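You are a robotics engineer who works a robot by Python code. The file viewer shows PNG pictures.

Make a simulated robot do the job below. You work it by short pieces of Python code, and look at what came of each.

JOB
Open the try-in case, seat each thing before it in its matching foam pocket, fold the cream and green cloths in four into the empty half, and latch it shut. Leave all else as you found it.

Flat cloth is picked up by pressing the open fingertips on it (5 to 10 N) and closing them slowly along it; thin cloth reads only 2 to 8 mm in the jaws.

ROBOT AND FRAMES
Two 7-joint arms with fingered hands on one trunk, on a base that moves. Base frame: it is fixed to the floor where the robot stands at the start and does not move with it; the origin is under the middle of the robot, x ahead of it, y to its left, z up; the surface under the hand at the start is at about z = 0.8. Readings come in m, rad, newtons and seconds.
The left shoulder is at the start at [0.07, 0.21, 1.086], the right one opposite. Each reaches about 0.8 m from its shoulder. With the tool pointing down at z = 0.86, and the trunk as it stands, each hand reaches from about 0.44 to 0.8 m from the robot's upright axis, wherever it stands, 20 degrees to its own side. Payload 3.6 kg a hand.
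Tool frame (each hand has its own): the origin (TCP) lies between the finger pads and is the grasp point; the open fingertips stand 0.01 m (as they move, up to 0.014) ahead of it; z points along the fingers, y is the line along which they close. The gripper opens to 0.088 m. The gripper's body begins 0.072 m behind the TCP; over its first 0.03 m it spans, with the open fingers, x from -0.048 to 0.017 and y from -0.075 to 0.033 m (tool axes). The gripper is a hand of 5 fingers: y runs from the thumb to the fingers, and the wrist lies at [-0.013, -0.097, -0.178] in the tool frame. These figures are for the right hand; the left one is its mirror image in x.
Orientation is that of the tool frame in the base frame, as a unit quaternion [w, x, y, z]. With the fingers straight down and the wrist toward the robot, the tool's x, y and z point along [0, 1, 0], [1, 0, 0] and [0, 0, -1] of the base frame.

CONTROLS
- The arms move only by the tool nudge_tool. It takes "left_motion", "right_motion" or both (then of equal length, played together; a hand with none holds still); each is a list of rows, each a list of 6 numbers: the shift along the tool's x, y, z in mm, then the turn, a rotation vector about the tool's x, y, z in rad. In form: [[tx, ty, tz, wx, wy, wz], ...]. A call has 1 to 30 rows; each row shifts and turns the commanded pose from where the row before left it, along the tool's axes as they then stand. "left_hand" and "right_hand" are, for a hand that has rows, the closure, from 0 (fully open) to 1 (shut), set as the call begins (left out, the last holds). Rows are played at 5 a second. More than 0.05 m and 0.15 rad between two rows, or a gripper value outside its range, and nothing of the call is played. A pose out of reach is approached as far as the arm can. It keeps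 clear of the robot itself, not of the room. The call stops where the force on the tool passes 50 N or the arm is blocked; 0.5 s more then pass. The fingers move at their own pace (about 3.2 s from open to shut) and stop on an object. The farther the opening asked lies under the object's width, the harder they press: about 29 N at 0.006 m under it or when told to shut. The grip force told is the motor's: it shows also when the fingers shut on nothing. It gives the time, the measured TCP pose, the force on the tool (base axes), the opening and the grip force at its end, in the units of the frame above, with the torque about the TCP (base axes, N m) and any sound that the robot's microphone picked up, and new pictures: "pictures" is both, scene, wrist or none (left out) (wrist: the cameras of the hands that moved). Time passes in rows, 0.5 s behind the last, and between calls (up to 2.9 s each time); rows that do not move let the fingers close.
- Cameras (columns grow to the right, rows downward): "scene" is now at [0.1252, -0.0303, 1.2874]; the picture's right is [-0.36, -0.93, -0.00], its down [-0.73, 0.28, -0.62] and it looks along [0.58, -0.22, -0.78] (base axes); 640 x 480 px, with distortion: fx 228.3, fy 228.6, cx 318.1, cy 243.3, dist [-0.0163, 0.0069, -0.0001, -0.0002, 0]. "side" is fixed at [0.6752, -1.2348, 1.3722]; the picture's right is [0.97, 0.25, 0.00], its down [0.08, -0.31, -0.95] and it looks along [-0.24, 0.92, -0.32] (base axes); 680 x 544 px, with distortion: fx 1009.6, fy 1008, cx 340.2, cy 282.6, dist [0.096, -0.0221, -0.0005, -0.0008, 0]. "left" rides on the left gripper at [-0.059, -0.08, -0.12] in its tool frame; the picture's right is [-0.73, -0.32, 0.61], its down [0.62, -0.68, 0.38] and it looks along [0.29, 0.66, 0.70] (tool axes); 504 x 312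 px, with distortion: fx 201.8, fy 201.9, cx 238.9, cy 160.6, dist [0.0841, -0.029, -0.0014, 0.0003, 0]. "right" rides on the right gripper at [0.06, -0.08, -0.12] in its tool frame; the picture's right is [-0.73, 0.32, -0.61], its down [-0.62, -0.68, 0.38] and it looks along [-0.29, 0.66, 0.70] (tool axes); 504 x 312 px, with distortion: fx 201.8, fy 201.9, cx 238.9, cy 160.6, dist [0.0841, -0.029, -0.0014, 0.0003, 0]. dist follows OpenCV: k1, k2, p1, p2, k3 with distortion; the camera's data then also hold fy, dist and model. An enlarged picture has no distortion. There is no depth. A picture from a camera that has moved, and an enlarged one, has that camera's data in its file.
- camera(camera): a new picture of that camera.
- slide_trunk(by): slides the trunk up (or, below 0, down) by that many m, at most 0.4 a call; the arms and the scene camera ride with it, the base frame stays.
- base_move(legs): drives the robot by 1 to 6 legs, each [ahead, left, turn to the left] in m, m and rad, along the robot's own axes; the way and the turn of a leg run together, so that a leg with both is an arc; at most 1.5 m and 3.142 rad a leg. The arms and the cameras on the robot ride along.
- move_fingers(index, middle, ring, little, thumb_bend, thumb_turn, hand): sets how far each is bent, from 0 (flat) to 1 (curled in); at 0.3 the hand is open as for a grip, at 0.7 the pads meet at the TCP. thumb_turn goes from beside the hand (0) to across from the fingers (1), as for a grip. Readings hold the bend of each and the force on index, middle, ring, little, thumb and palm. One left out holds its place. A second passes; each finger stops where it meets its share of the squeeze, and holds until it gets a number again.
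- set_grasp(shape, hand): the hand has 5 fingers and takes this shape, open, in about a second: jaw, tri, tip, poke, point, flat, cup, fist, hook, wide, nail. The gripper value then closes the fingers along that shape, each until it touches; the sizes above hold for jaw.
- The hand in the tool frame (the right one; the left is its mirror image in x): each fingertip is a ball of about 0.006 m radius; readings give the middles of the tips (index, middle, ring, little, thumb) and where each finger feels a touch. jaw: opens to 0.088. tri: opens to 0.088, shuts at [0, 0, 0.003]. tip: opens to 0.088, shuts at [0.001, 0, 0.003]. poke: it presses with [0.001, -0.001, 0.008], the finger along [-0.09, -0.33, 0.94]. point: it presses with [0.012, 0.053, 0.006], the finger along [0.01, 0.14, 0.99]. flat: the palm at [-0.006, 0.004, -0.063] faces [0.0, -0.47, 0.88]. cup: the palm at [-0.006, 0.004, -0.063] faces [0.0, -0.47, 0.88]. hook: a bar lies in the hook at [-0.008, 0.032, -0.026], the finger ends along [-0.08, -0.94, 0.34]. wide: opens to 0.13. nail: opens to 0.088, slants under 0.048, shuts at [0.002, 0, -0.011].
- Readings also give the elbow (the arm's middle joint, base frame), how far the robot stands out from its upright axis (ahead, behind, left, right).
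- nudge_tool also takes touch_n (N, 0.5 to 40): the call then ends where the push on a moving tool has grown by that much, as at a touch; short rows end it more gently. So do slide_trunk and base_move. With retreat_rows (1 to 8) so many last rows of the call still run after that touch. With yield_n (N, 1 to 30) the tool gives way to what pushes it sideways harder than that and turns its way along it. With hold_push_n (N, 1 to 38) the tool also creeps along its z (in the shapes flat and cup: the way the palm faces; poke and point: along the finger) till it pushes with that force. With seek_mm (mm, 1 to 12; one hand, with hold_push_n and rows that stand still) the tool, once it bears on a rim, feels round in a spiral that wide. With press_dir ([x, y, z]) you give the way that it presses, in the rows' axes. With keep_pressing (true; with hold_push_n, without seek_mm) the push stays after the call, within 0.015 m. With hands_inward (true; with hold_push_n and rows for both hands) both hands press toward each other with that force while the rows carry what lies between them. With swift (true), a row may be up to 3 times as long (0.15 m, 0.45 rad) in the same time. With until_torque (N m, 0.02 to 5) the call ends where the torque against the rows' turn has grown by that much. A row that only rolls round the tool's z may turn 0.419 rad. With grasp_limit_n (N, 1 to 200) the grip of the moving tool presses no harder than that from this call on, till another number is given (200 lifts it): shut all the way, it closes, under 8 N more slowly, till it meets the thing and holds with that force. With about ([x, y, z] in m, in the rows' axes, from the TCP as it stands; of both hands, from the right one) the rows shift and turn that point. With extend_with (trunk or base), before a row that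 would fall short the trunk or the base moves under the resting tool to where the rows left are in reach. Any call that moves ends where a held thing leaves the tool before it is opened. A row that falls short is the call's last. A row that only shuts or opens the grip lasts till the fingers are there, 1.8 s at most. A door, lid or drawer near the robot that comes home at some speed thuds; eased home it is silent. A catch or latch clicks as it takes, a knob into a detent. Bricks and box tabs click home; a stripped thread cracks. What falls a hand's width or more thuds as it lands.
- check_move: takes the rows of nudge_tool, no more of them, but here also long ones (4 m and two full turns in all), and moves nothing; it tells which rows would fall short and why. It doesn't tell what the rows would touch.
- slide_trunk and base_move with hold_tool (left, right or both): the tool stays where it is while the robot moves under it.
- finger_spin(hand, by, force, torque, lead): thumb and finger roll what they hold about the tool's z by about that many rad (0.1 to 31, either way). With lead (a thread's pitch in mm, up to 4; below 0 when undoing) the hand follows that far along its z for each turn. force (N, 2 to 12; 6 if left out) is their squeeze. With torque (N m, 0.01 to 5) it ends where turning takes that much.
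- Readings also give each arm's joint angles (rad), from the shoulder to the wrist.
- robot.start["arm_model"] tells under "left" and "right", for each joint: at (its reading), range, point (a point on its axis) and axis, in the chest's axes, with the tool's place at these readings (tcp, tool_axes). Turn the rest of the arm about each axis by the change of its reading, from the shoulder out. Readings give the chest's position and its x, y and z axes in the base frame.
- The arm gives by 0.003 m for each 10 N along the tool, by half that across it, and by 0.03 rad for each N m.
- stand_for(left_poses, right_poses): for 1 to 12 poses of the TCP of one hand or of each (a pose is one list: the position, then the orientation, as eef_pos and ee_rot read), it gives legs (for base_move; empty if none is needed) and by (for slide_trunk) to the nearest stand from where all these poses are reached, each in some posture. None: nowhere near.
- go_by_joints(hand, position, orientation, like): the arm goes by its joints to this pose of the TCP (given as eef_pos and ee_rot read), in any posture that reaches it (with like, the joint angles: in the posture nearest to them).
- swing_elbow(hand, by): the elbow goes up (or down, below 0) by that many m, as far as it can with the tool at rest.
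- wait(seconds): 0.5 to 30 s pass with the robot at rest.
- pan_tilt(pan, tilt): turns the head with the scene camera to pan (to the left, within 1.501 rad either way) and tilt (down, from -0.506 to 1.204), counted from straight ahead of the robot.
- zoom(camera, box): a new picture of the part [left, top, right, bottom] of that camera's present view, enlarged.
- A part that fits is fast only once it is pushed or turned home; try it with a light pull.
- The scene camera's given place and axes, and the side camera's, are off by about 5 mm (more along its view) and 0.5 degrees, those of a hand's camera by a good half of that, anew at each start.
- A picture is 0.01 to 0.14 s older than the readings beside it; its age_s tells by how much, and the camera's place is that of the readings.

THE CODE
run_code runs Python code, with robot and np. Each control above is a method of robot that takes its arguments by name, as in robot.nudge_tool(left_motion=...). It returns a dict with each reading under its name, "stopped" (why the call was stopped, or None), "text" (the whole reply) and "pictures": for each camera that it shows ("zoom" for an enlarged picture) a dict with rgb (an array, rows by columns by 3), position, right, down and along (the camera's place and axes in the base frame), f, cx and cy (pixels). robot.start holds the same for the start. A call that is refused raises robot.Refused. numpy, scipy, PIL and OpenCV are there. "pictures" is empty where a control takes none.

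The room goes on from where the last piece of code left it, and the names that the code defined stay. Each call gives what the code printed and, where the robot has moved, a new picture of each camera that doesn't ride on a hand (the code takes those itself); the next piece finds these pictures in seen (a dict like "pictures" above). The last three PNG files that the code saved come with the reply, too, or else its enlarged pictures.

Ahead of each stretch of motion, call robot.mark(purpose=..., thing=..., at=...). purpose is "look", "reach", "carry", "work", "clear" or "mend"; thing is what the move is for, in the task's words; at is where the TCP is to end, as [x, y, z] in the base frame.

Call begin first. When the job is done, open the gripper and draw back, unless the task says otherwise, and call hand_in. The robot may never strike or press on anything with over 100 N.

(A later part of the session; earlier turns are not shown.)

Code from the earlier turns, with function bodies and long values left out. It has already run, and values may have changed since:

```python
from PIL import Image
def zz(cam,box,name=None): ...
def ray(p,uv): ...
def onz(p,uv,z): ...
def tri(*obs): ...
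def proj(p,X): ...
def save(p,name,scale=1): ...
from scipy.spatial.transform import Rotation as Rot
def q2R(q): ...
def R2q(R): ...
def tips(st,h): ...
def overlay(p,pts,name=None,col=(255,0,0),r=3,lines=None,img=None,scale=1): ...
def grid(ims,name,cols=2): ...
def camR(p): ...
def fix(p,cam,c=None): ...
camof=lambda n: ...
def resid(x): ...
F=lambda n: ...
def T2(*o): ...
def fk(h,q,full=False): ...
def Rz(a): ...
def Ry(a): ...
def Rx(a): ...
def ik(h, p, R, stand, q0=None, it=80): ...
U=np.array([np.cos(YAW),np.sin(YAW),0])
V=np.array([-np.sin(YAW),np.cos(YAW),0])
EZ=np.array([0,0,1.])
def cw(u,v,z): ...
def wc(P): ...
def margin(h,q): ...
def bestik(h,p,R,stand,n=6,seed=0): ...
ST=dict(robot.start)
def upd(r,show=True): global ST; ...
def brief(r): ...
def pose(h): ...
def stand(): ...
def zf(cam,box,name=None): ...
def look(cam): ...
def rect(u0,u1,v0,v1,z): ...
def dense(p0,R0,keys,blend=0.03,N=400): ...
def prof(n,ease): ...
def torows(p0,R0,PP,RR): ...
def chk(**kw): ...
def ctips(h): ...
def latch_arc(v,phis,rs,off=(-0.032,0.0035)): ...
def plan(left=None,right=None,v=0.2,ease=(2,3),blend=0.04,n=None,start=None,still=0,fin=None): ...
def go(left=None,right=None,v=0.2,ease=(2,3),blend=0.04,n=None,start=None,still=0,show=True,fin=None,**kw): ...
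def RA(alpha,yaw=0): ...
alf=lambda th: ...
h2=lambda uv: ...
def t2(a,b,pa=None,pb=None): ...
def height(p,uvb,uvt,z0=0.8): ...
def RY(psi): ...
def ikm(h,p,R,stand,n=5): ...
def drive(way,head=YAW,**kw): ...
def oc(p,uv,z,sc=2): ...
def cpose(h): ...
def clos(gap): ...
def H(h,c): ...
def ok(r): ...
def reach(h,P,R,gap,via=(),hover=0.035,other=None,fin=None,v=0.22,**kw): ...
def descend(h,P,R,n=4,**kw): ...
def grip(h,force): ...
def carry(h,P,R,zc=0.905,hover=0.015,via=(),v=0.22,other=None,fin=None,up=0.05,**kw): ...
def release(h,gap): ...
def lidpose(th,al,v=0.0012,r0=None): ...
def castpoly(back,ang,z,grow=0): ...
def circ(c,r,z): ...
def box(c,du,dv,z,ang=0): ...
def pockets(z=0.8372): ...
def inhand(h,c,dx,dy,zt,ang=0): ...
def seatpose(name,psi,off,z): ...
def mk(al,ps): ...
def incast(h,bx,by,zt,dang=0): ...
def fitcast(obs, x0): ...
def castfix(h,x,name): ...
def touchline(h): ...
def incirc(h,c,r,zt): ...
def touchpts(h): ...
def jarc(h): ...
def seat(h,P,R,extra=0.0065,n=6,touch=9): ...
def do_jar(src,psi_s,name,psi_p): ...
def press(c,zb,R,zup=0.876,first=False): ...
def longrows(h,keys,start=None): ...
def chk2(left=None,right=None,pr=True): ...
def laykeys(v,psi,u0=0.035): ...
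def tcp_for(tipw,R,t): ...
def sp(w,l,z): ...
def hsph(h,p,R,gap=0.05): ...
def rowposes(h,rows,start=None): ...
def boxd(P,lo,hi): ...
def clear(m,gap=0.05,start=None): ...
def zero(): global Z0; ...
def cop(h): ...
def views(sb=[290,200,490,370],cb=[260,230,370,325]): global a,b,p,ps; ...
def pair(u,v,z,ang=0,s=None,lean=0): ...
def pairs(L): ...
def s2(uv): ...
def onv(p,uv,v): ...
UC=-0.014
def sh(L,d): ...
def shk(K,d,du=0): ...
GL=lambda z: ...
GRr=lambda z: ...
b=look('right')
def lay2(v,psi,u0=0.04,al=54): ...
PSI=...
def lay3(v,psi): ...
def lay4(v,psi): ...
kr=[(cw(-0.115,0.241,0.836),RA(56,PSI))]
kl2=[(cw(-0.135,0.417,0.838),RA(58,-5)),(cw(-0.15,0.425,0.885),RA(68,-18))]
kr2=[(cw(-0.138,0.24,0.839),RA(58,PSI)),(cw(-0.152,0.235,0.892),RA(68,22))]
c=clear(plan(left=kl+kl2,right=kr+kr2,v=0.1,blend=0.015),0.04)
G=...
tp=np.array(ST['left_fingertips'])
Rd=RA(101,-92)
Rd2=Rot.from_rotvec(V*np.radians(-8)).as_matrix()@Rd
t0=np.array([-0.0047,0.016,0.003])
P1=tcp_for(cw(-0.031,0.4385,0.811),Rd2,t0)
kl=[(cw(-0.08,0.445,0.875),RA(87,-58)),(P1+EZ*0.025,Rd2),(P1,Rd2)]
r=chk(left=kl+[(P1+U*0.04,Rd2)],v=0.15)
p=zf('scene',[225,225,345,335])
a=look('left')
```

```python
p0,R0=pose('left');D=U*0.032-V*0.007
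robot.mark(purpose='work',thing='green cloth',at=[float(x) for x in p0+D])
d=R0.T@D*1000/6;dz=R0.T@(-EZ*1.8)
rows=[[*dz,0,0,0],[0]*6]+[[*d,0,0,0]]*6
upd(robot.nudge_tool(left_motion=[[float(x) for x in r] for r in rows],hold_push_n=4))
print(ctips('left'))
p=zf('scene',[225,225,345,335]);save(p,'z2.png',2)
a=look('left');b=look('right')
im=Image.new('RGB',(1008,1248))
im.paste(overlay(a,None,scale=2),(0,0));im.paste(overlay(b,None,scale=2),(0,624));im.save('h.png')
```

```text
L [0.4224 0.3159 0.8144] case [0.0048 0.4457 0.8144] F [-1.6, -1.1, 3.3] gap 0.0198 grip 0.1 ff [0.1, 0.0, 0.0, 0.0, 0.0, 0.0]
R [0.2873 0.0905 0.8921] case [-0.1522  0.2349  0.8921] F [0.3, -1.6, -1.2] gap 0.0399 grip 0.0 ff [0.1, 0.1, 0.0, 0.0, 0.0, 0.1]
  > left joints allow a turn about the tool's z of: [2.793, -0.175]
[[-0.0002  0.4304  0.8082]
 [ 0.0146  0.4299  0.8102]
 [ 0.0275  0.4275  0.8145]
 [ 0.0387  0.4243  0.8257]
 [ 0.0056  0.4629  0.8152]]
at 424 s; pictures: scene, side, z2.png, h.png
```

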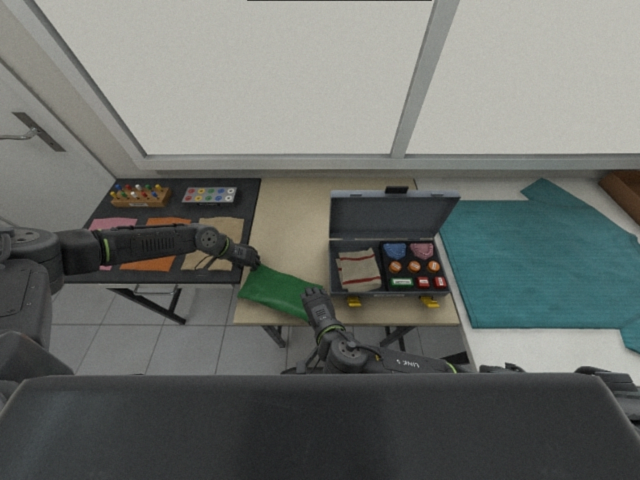

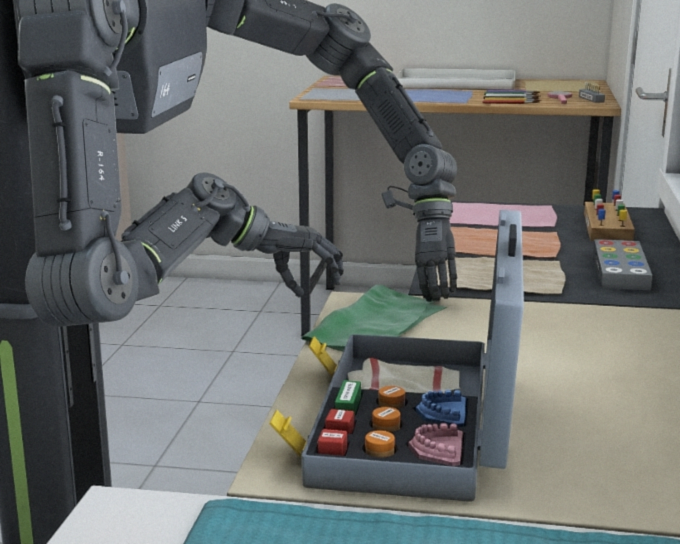

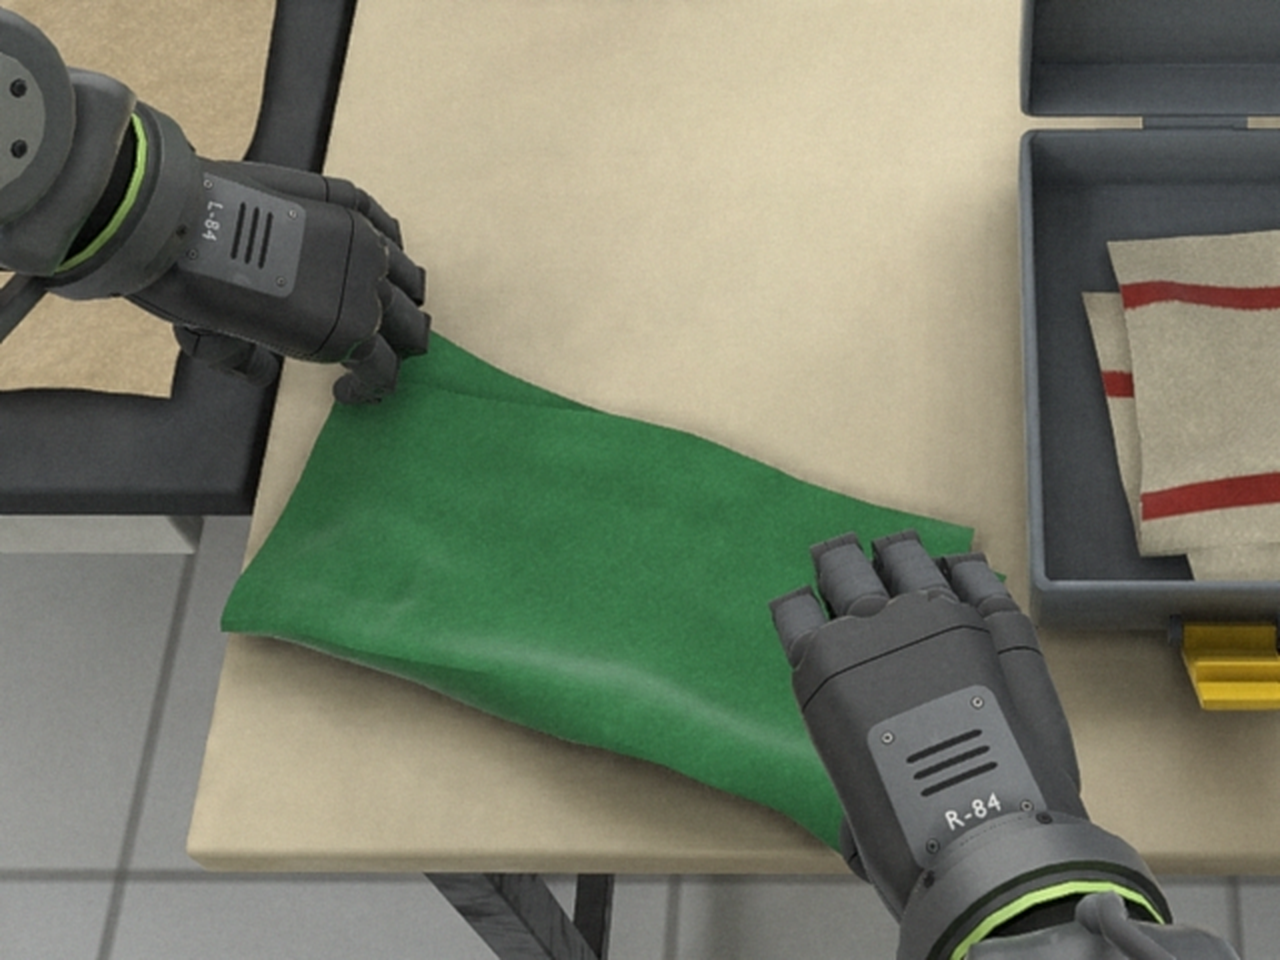

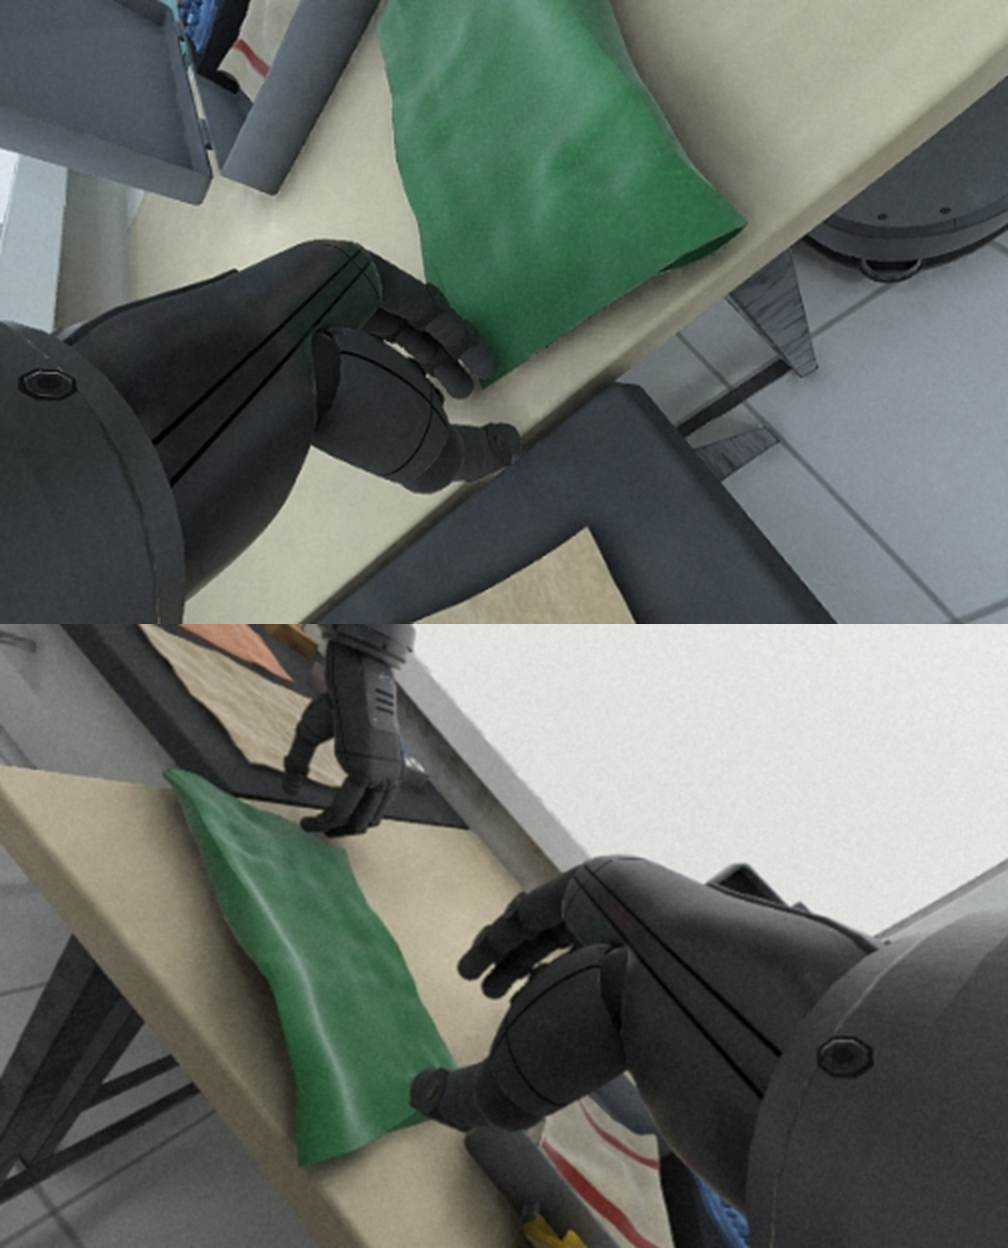

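```python
print('BL',oc(b,(347,850-624),0.803),'topedge',oc(p,(262,545),0.805),oc(p,(330,412),0.804),'far',oc(p,(600,412),0.804),oc(p,(432,331),0.803),oc(p,(440,390),0.804))
Rq=Rot.from_rotvec(Rz(np.radians(-55))@U*np.radians(3)).as_matrix()@RA(89.5,-55)
print(Rq[:,0]@EZ)
P1=cw(0.014,0.418,0.835)
kl=[(pose('left')[0]+EZ*0.012,pose('left')[1]),(P1,Rq)]
r=chk(left=kl,v=0.12,blend=0.01)
if 'every row' in r['text']:
    robot.mark(purpose='mend',thing='green cloth',at=[float(x) for x in cw(0.014,0.418,0.81)])
    go(left=kl,v=0.12,blend=0.01,left_hand=clos(0.024))
    print(ctips('left'))
p=zf('scene',[235,240,295,290]);save(p,'z2.png',2)
a=zf('left',[190,140,310,240]);save(a,'a.png',2)
b=zf('right',[120,70,220,150]);save(b,'b.png',2)
```

```text
BL [0.0255 0.405 ] topedge [-0.0606  0.4527] [-0.0076  0.4367] far [-0.0084  0.3355] [0.0268 0.4032] [0.0012 0.3966]
0.05233595624294383
12 rows: every row is in reach
left fingertips at the last pose, as now bent (base frame): [[0.441, 0.275, 0.832], [0.452, 0.284, 0.832], [0.463, 0.292, 0.836], [0.473, 0.3, 0.847], [0.424, 0.303, 0.832]]
L [0.4352 0.2897 0.8351] case [0.0149 0.4183 0.8351] F [-0.2, 0.5, -0.7] gap 0.0227 grip 0.1 ff [0.0, 0.0, 0.0, 0.0, 0.0, 0.0]
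R [0.2874 0.0905 0.8921] case [-0.1521  0.2349  0.8921] F [0.2, -1.9, -1.2] gap 0.0399 grip 0.1 ff [0.0, 0.0, 0.0, 0.0, 0.0, 0.0]
  > left joints allow a turn about the tool's z of: [0.0, 0.0]
  err left [0.8491 0.4005 0.1   ] mm  q [1.232, 0.93, -2.023, 1.653, 1.269, -0.227, -0.117]
[[0.0211 0.4001 0.8316]
 [0.0331 0.4085 0.8325]
 [0.0442 0.4159 0.8365]
 [0.0557 0.4224 0.8472]
 [0.0043 0.434  0.8321]]
at 427 s; pictures: scene, side, z2.png, a.png, b.png
```

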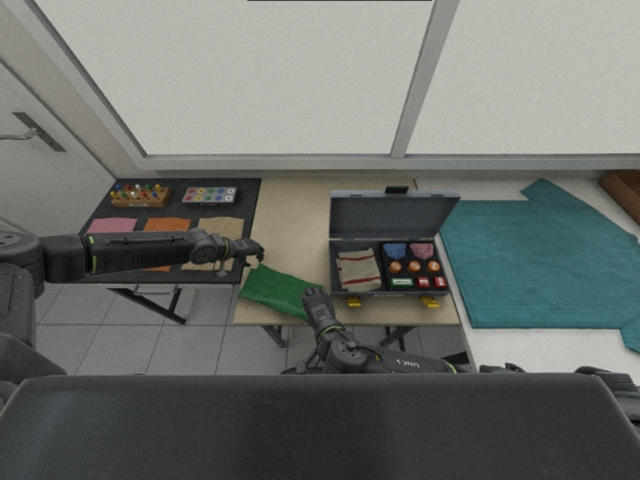

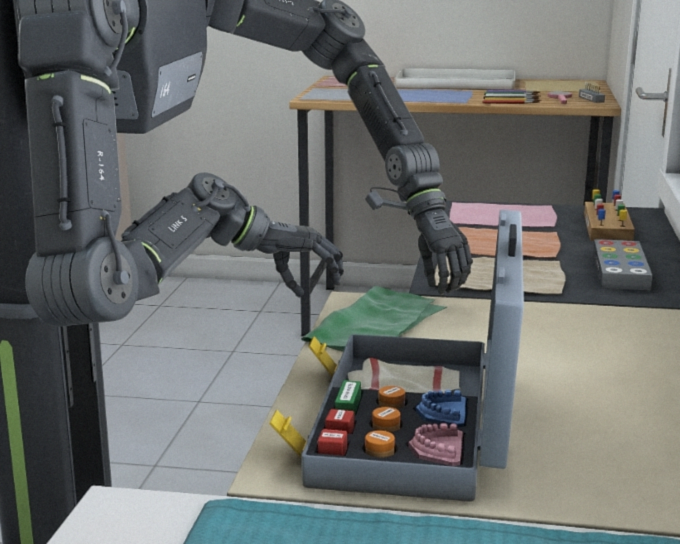

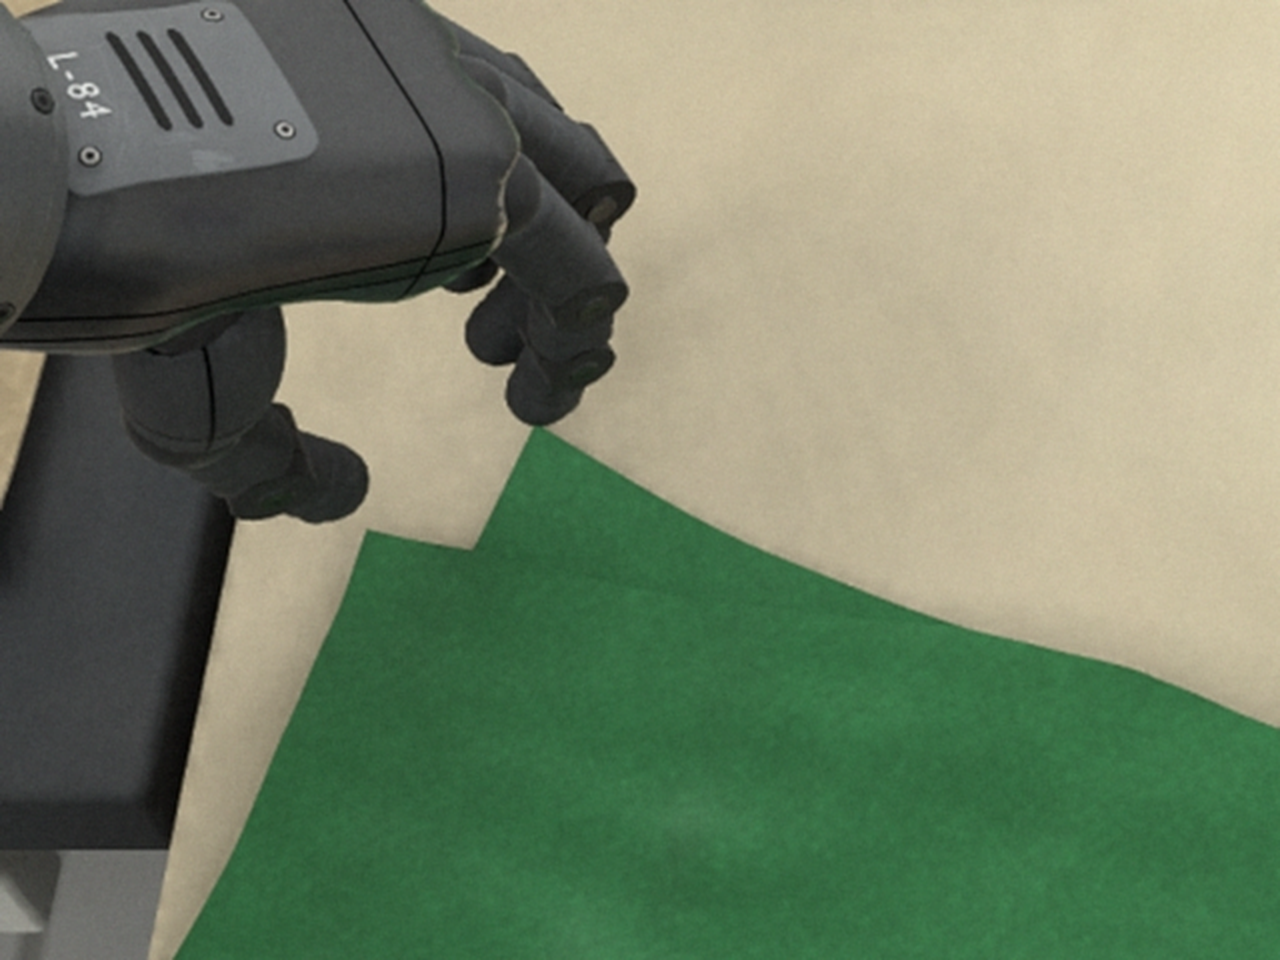

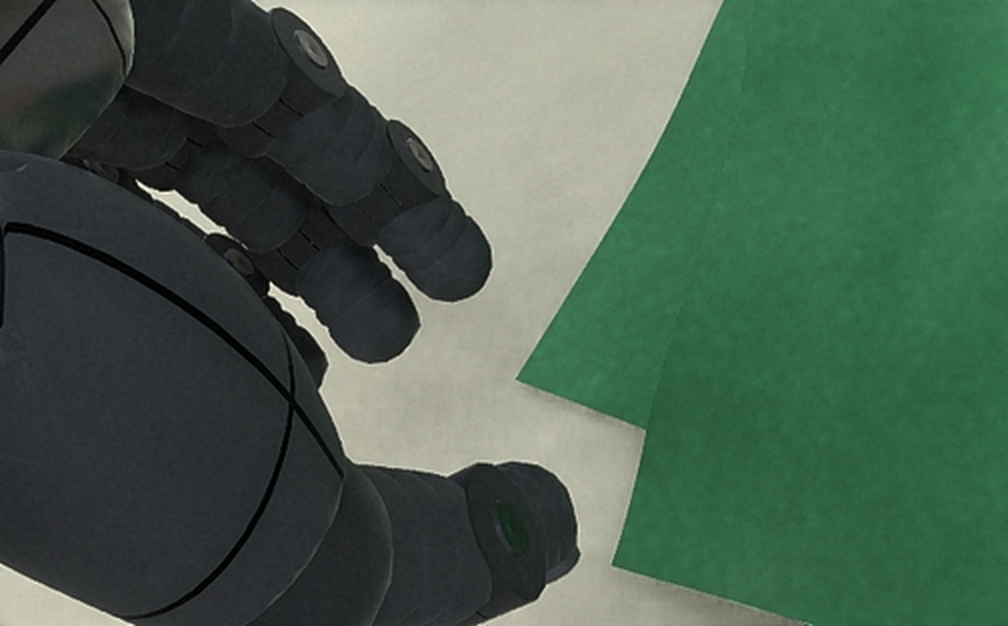

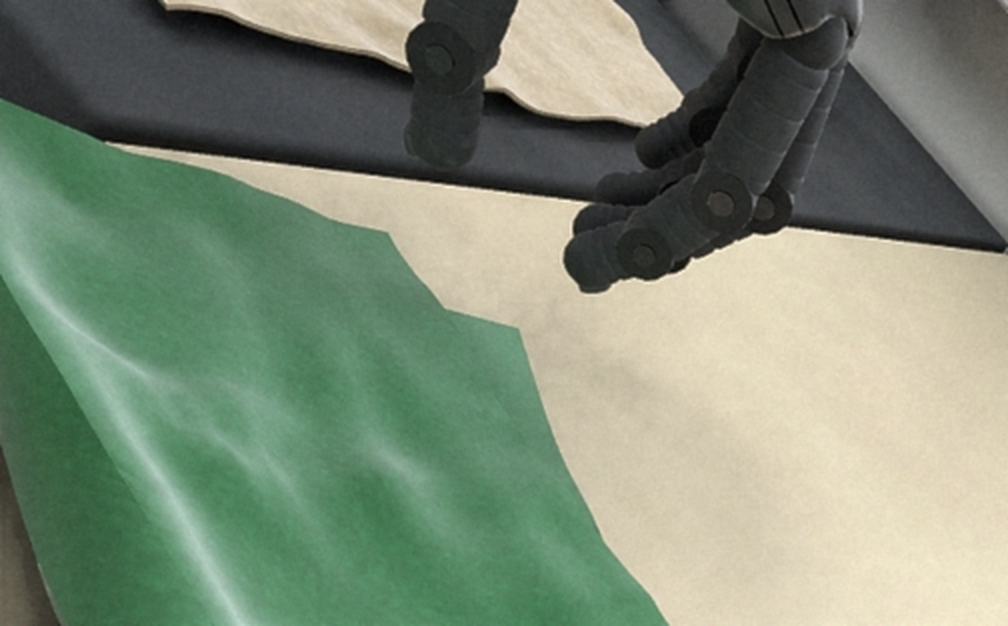

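```python
for nm,ua,up in[('TL',(612,565),(367,530)),('BL',(516,379),(538,426)),('N',(646,430),(473,549))]:
    print(nm,oc(a,ua,0.8025),oc(p,up,0.8025),wc(tri((a,s2(ua)),(p,s2(up)))[0]))
TL=oc(a,(612,565),0.8025);BL=oc(a,(516,379),0.8025)
thumb=TL+np.array([-0.0085,-0.0035]);idx=BL+np.array([-0.008,-0.007])
dv=idx-thumb;print(thumb,idx,np.linalg.norm(dv),np.degrees(np.arctan2(dv[1],dv[0])))
t=ctips('left');dt=t[0,:2]-t[4,:2];print(np.linalg.norm(dt),np.degrees(np.arctan2(dt[1],dt[0])))
dpsi=np.arctan2(dv[1],dv[0])-np.arctan2(dt[1],dt[0])
Rq2=Rz(dpsi)@pose('left')[1]
P2=tcp_for(cw(*thumb,0.8085),Rq2,ST['left_fingertips'][4]);print(np.array([wc(P2+Rq2@np.array(x)) for x in ST['left_fingertips']]))
kl=[(P2+EZ*0.007,Rq2)]
r=chk(left=kl,v=0.1)
if 'every row' in r['text'] and abs(np.linalg.norm(dv)-np.linalg.norm(dt))<0.005:
    go(left=kl,n=4);zero()
    go(left=[(P2,Rq2)],n=2,ease=(1,1),still=4,hold_push_n=6);cop('left');print(ctips('left'))
a=zf('left',[190,140,310,240]);save(a,'a.png',2)
```

```text
TL [0.0125 0.4349] [0.0102 0.435 ] [0.0102 0.4348 0.8045]
BL [0.0325 0.4096] [0.0302 0.4082] [0.0319 0.4091 0.8015]
N [0.0089 0.4169] [0.0064 0.4162] [0.0078 0.4167 0.8023]
[0.004  0.4314] [0.0245 0.4026] 0.03532639322736812 -54.58721462012561
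0.0378047633643916 -63.575297568443
[[0.0259 0.4006 0.808 ]
 [0.0364 0.4108 0.8089]
 [0.0462 0.4198 0.8129]
 [0.0565 0.428  0.8236]
 [0.004  0.4314 0.8085]]
4 rows: every row is in reach
left fingertips at the last pose, as now bent (base frame): [[0.447, 0.274, 0.814], [0.456, 0.285, 0.816], [0.465, 0.295, 0.82], [0.475, 0.304, 0.83], [0.422, 0.302, 0.815]]
L [0.4371 0.2893 0.8185] case [0.0167 0.4177 0.8185] F [-0.3, -0.7, 0.8] gap 0.0227 grip 0.0 ff [0.0, 0.0, 0.0, 0.1, 0.1, 0.0]
R [0.2874 0.0905 0.8921] case [-0.1521  0.2349  0.8921] F [0.4, -1.6, -1.1] gap 0.0399 grip 0.1 ff [0.1, 0.1, 0.0, 0.0, 0.0, 0.0]
  > left joints allow a turn about the tool's z of: [0.0, -1.222]
  err left [-0.1574  0.1043  0.0005] mm  q [0.99, 0.942, -1.747, 1.653, 0.836, -0.34, 0.293]
L [0.4376 0.2884 0.8106] case [0.0171 0.4168 0.8106] F [-0.8, -0.5, 5.7] gap 0.0235 grip 0.0 ff [0.0, 0.0, 0.1, 0.0, 0.0, 0.0]
R [0.2873 0.0903 0.8921] case [-0.1522  0.2347  0.8921] F [0.4, -2.3, -1.2] gap 0.0399 grip 0.0 ff [0.1, 0.0, 0.0, 0.0, 0.0, 0.1]
  > left joints allow a turn about the tool's z of: [0.0, -1.396]
  err left [ 0.3426 -0.7957 -0.8995] mm  q [0.986, 0.923, -1.759, 1.62, 0.85, -0.318, 0.272]
left push 4.9 cop x,y mm -11 -12
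[[0.0261 0.3998 0.807 ]
 [0.0367 0.4099 0.8081]
 [0.0464 0.4189 0.8121]
 [0.0568 0.4271 0.8229]
 [0.0043 0.4306 0.8076]]
at 430 s; pictures: scene, side, a.png
```

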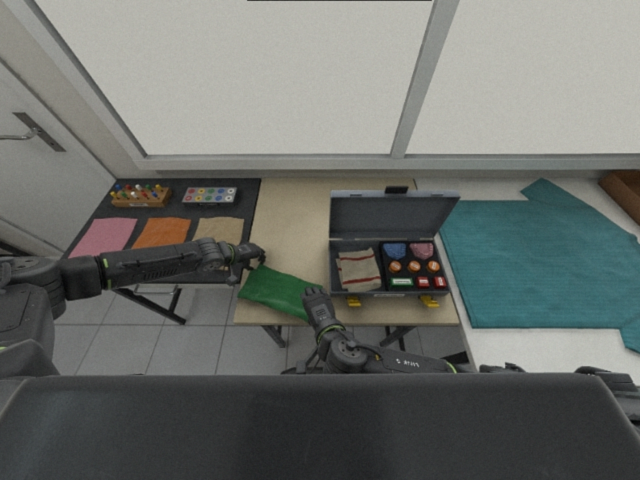

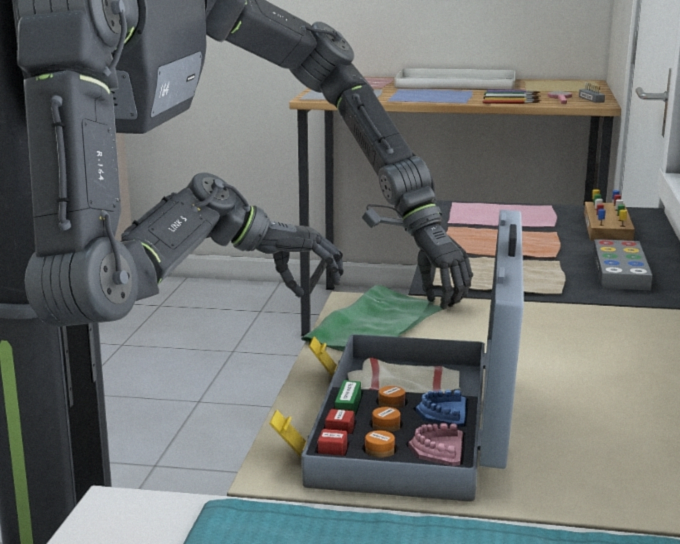

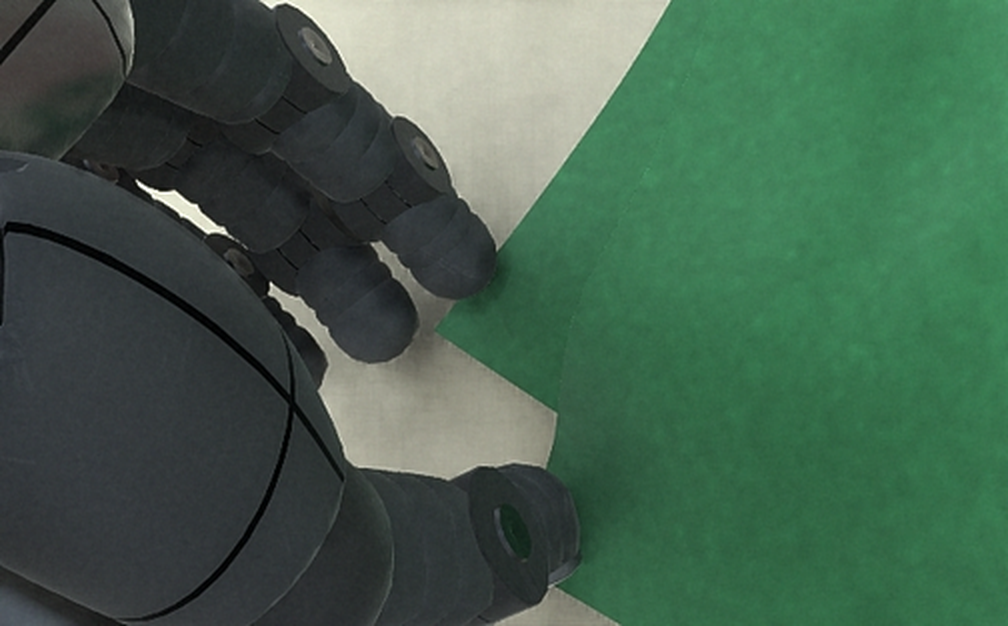

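```python
robot.mark(purpose='work',thing='green cloth',at=[float(x) for x in pose('left')[0]+pose('left')[1][:,1]*0.009])
upd(robot.nudge_tool(left_motion=[[0,1.8,0.15,0.001,0,0]]*5+[[0]*6]*2,left_hand=clos(0.003),hold_push_n=6))
print(ctips('left'))
p=zf('scene',[225,225,345,335]);save(p,'z2.png',2)
a=zf('left',[190,120,330,240]);save(a,'a.png',2)
b=look('right');save(b,'b.png',2)
```

```text
STOPPED: stopped in row 7 (left hand): the held thing left the tool; the commanded pose is now the measured one
L [0.4435 0.2826 0.81  ] case [0.0224 0.4104 0.81  ] F [-0.4, -0.1, 2.1] gap 0.0048 grip 0.1 ff [2.4, 0.1, 0.1, 0.0, 0.1, 0.1]
R [0.2874 0.0905 0.8921] case [-0.1521  0.2349  0.8921] F [0.1, -2.1, -0.9] gap 0.0399 grip 0.2 ff [0.0, 0.0, 0.0, 0.0, 0.0, 0.1]
  > left joints allow a turn about the tool's z of: [0.0, -1.396]
  > stopped in row 7 (left hand): the held thing left the tool; the commanded pose is now the measured one
[[0.0248 0.4007 0.8073]
 [0.0352 0.4111 0.8069]
 [0.0442 0.421  0.8113]
 [0.0544 0.4281 0.8212]
 [0.0167 0.4152 0.8082]]
at 432 s; pictures: scene, side, z2.png, a.png, b.png
```

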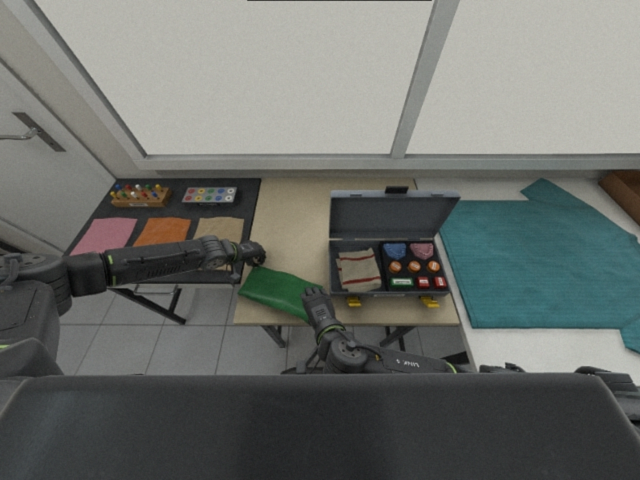

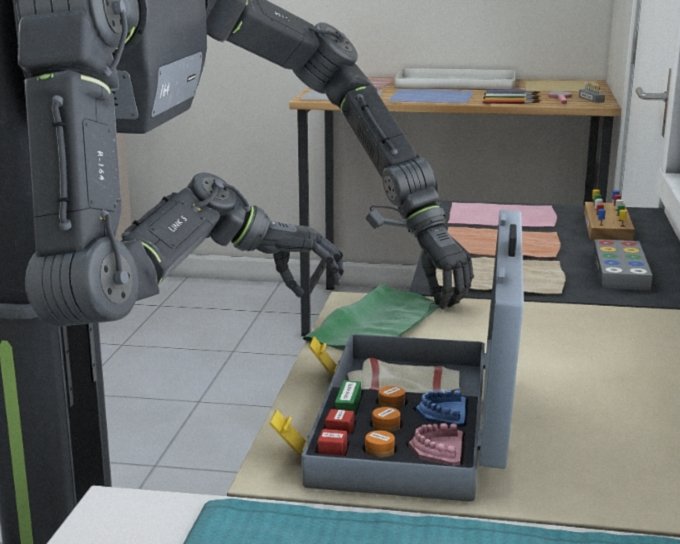

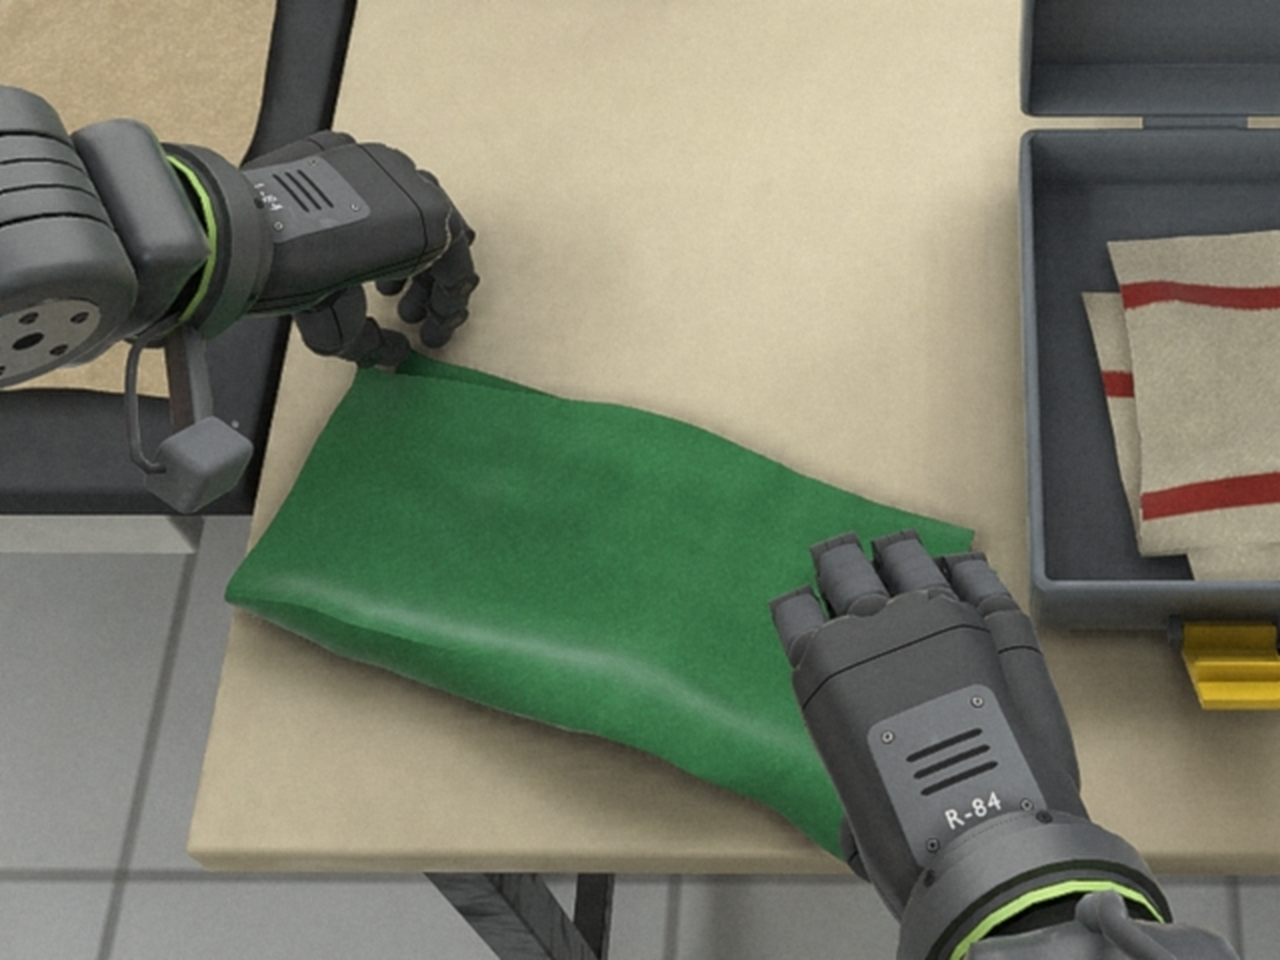

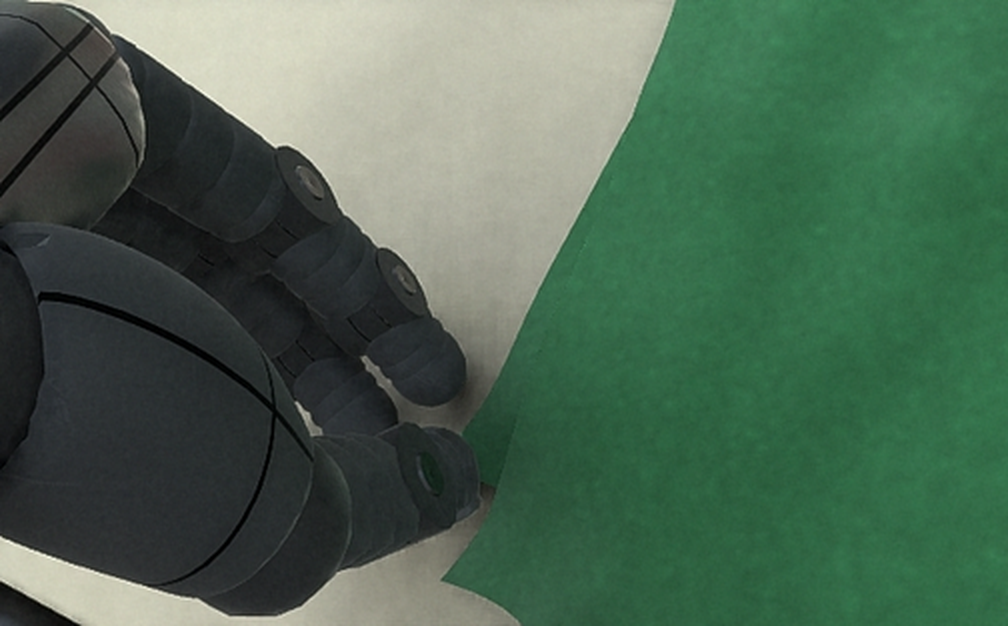

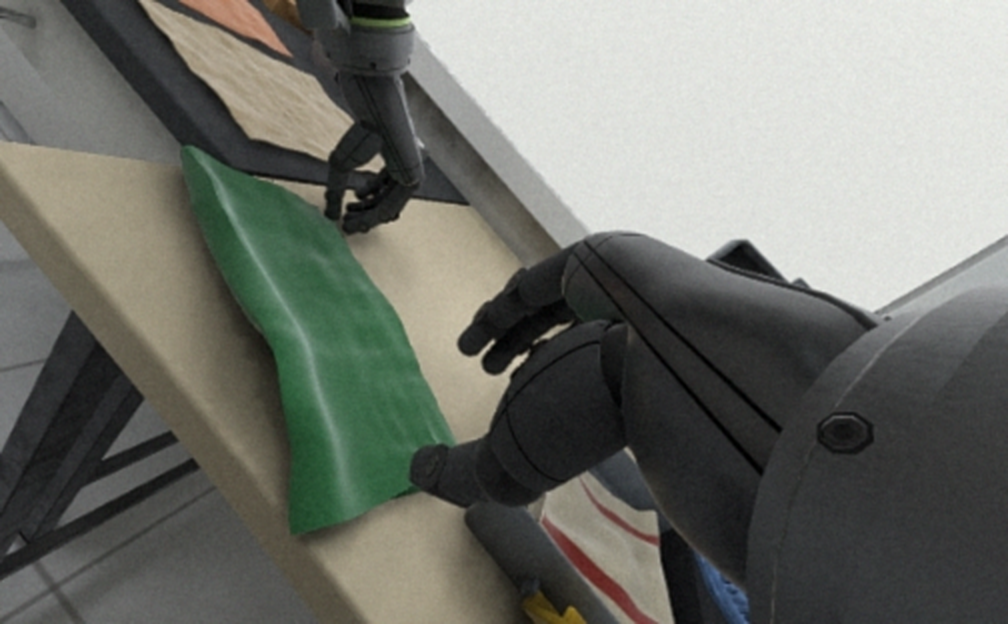

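```python
Q={nm:oc(p,uv,z) for nm,uv,z in [('TL',(358,368),0.804),('BL',(411,352),0.803),('TR',(974,531),0.804),('foldL',(226,599),0.812),('foldM',(560,728),0.808),('farM',(665,417),0.804)]}
Q['foldR']=oc(b,(292,533),0.81);print(Q)
sd=zf('side',[280,270,480,370]);save(sd,'z.png',2)
print('foldR side',wc(tri((b,s2((292,533))),(look('side'),(305,336)))[0]))
c=zf('right',[130,200,250,290]);save(c,'c.png',2)
d=look('left');save(d,'d.png',2)
```

```text
{'TL': array([0.0106, 0.429 ]), 'BL': array([0.0178, 0.4101]), 'TR': array([-0.0569,  0.1964]), 'foldL': array([-0.0834,  0.4594]), 'foldM': array([-0.1286,  0.3387]), 'farM': array([-0.0107,  0.3111]), 'foldR': array([-0.1803,  0.2387])}
foldR side [-0.1731  0.2398  0.8055]
at 432 s; pictures: z.png, c.png, d.png
```

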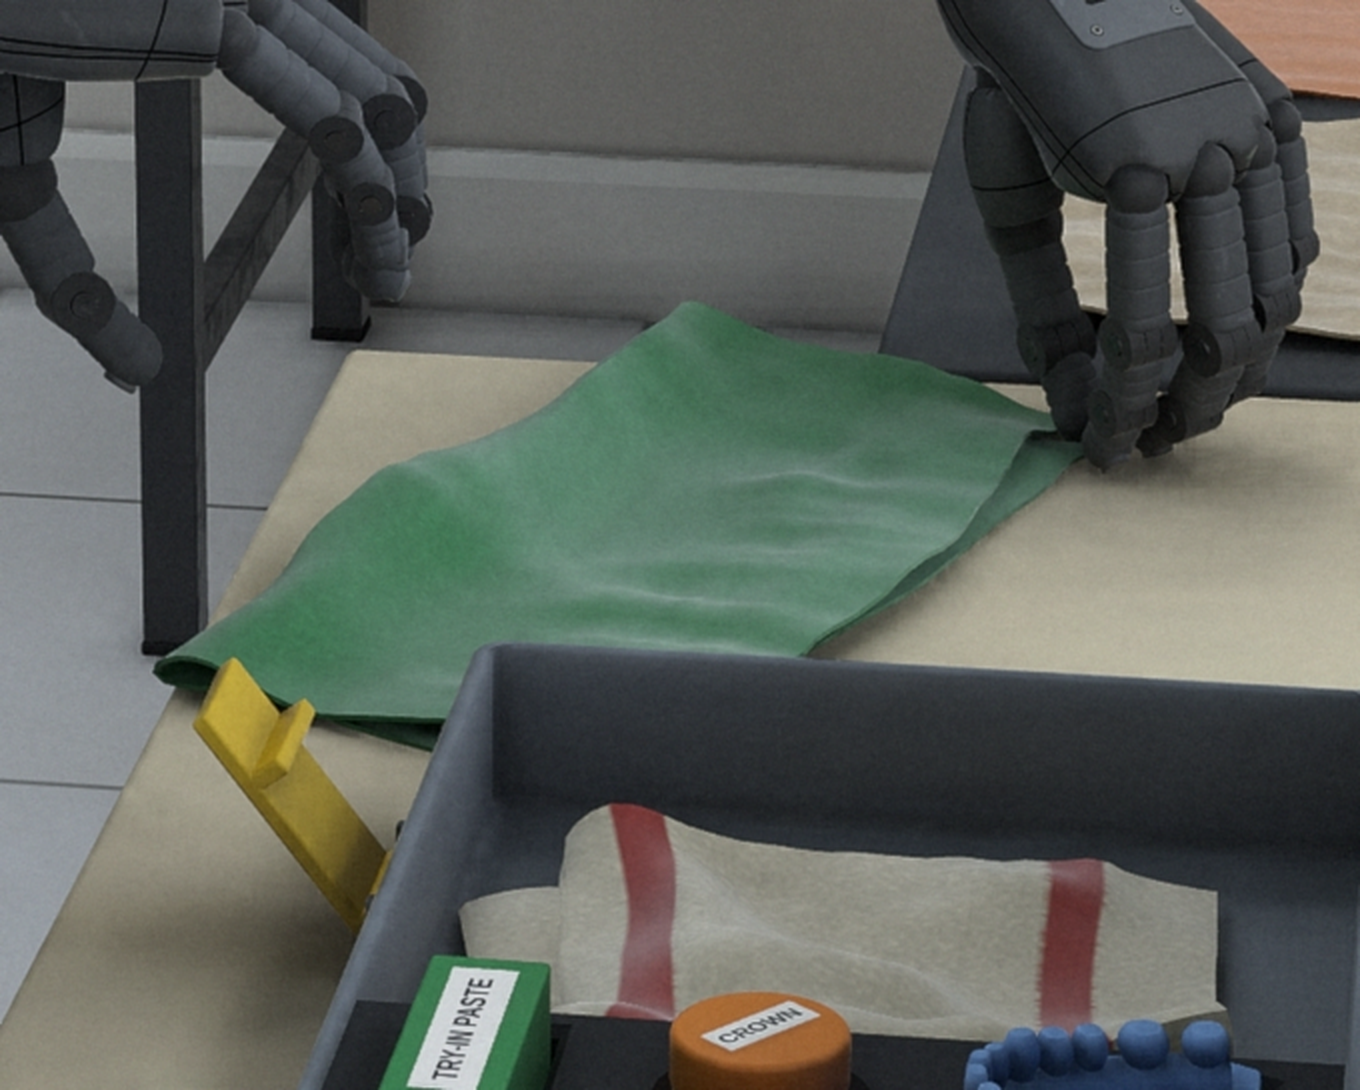

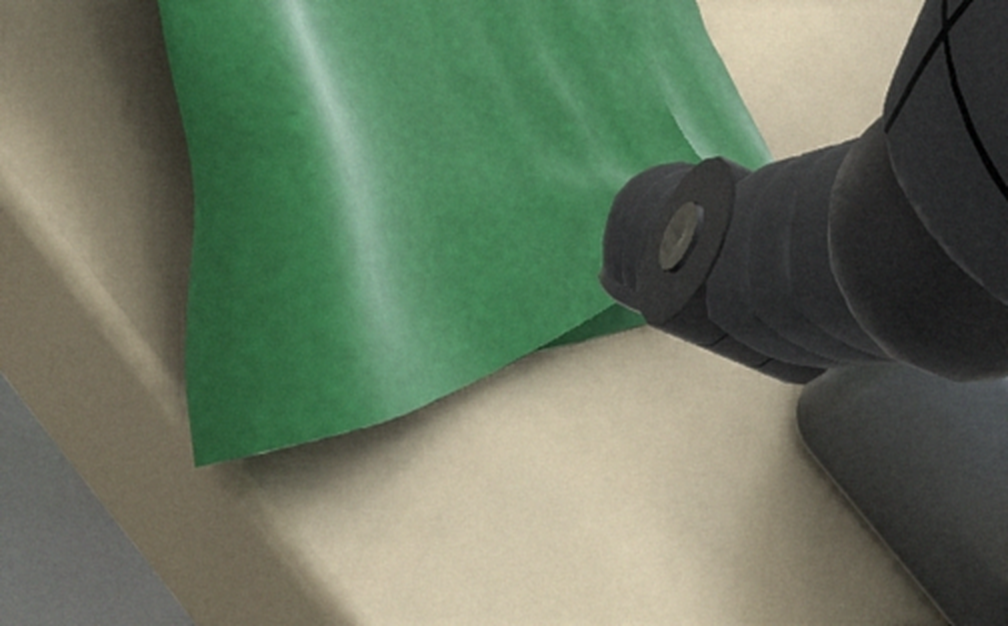

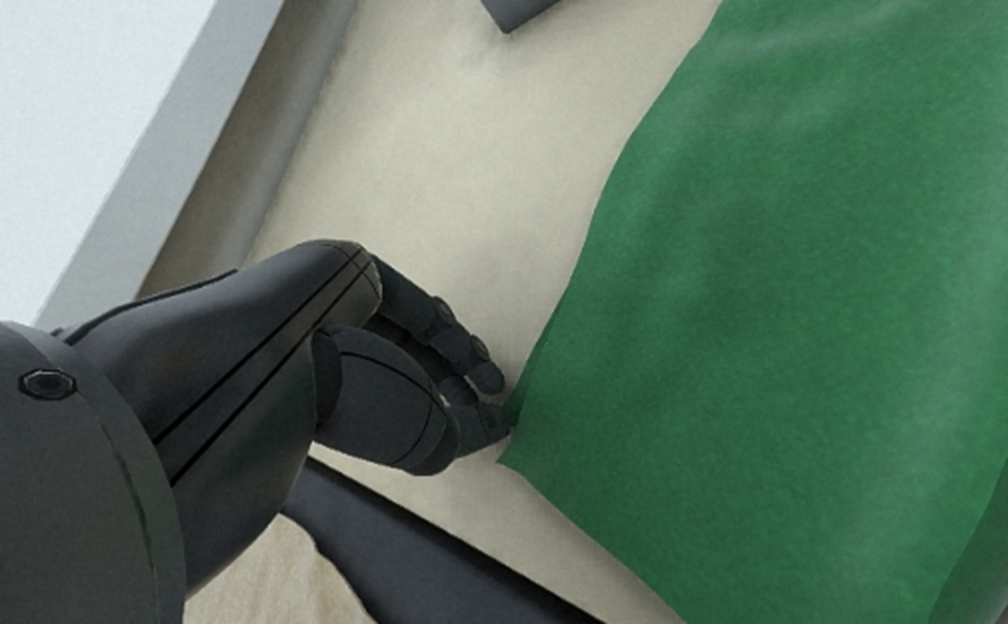

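```python
C=np.array([-0.0786,0.3275]);th=-20.5
ew=np.array([np.cos(np.radians(th)),np.sin(np.radians(th))]);el=np.array([-ew[1],ew[0]])
WL,WR,LB=0.0445,-0.036,0.006
RL=RA(90.1,-90+th);RR=RA(89.8,90+th)
kl=[(pose('left')[0]+EZ*0.03,RA(90,-55)),(sp(WL,0.045,0.862),RL),(sp(WL,LB,0.852),RL),(sp(WL,LB,0.824),RL)]
kr=[(cw(-0.14,0.265,0.888),RA(82,52)),(sp(WR,-0.03,0.872),RR),(sp(WR,LB,0.858),RR),(sp(WR,LB,0.832),RR)]
m=plan(left=kl,right=kr,v=0.16,blend=0.02);r=robot.check_move(**m);print(len(m['left_motion']),r['text'].split('\n')[0]);c=clear(m)
cc=C+ew*(WL+WR)/2+el*LB
K=pairs([(cc[0],cc[1],0.812,th),(cc[0],cc[1],0.86,th),(-0.055,0.315,0.92,-12),(UC,0.27,0.94,0),(UC,0.228,0.93,0),(UC,0.16,0.92),(UC,0.105,0.895),(UC,0.045,0.845)])
r2=chk2(kl+K['left'],kr+K['right'])
```

```text
16 every row is in reach
clearance mm: {'hands': (11, 13)}
    every row is in reach
at 432 s; pictures: scene, side
```

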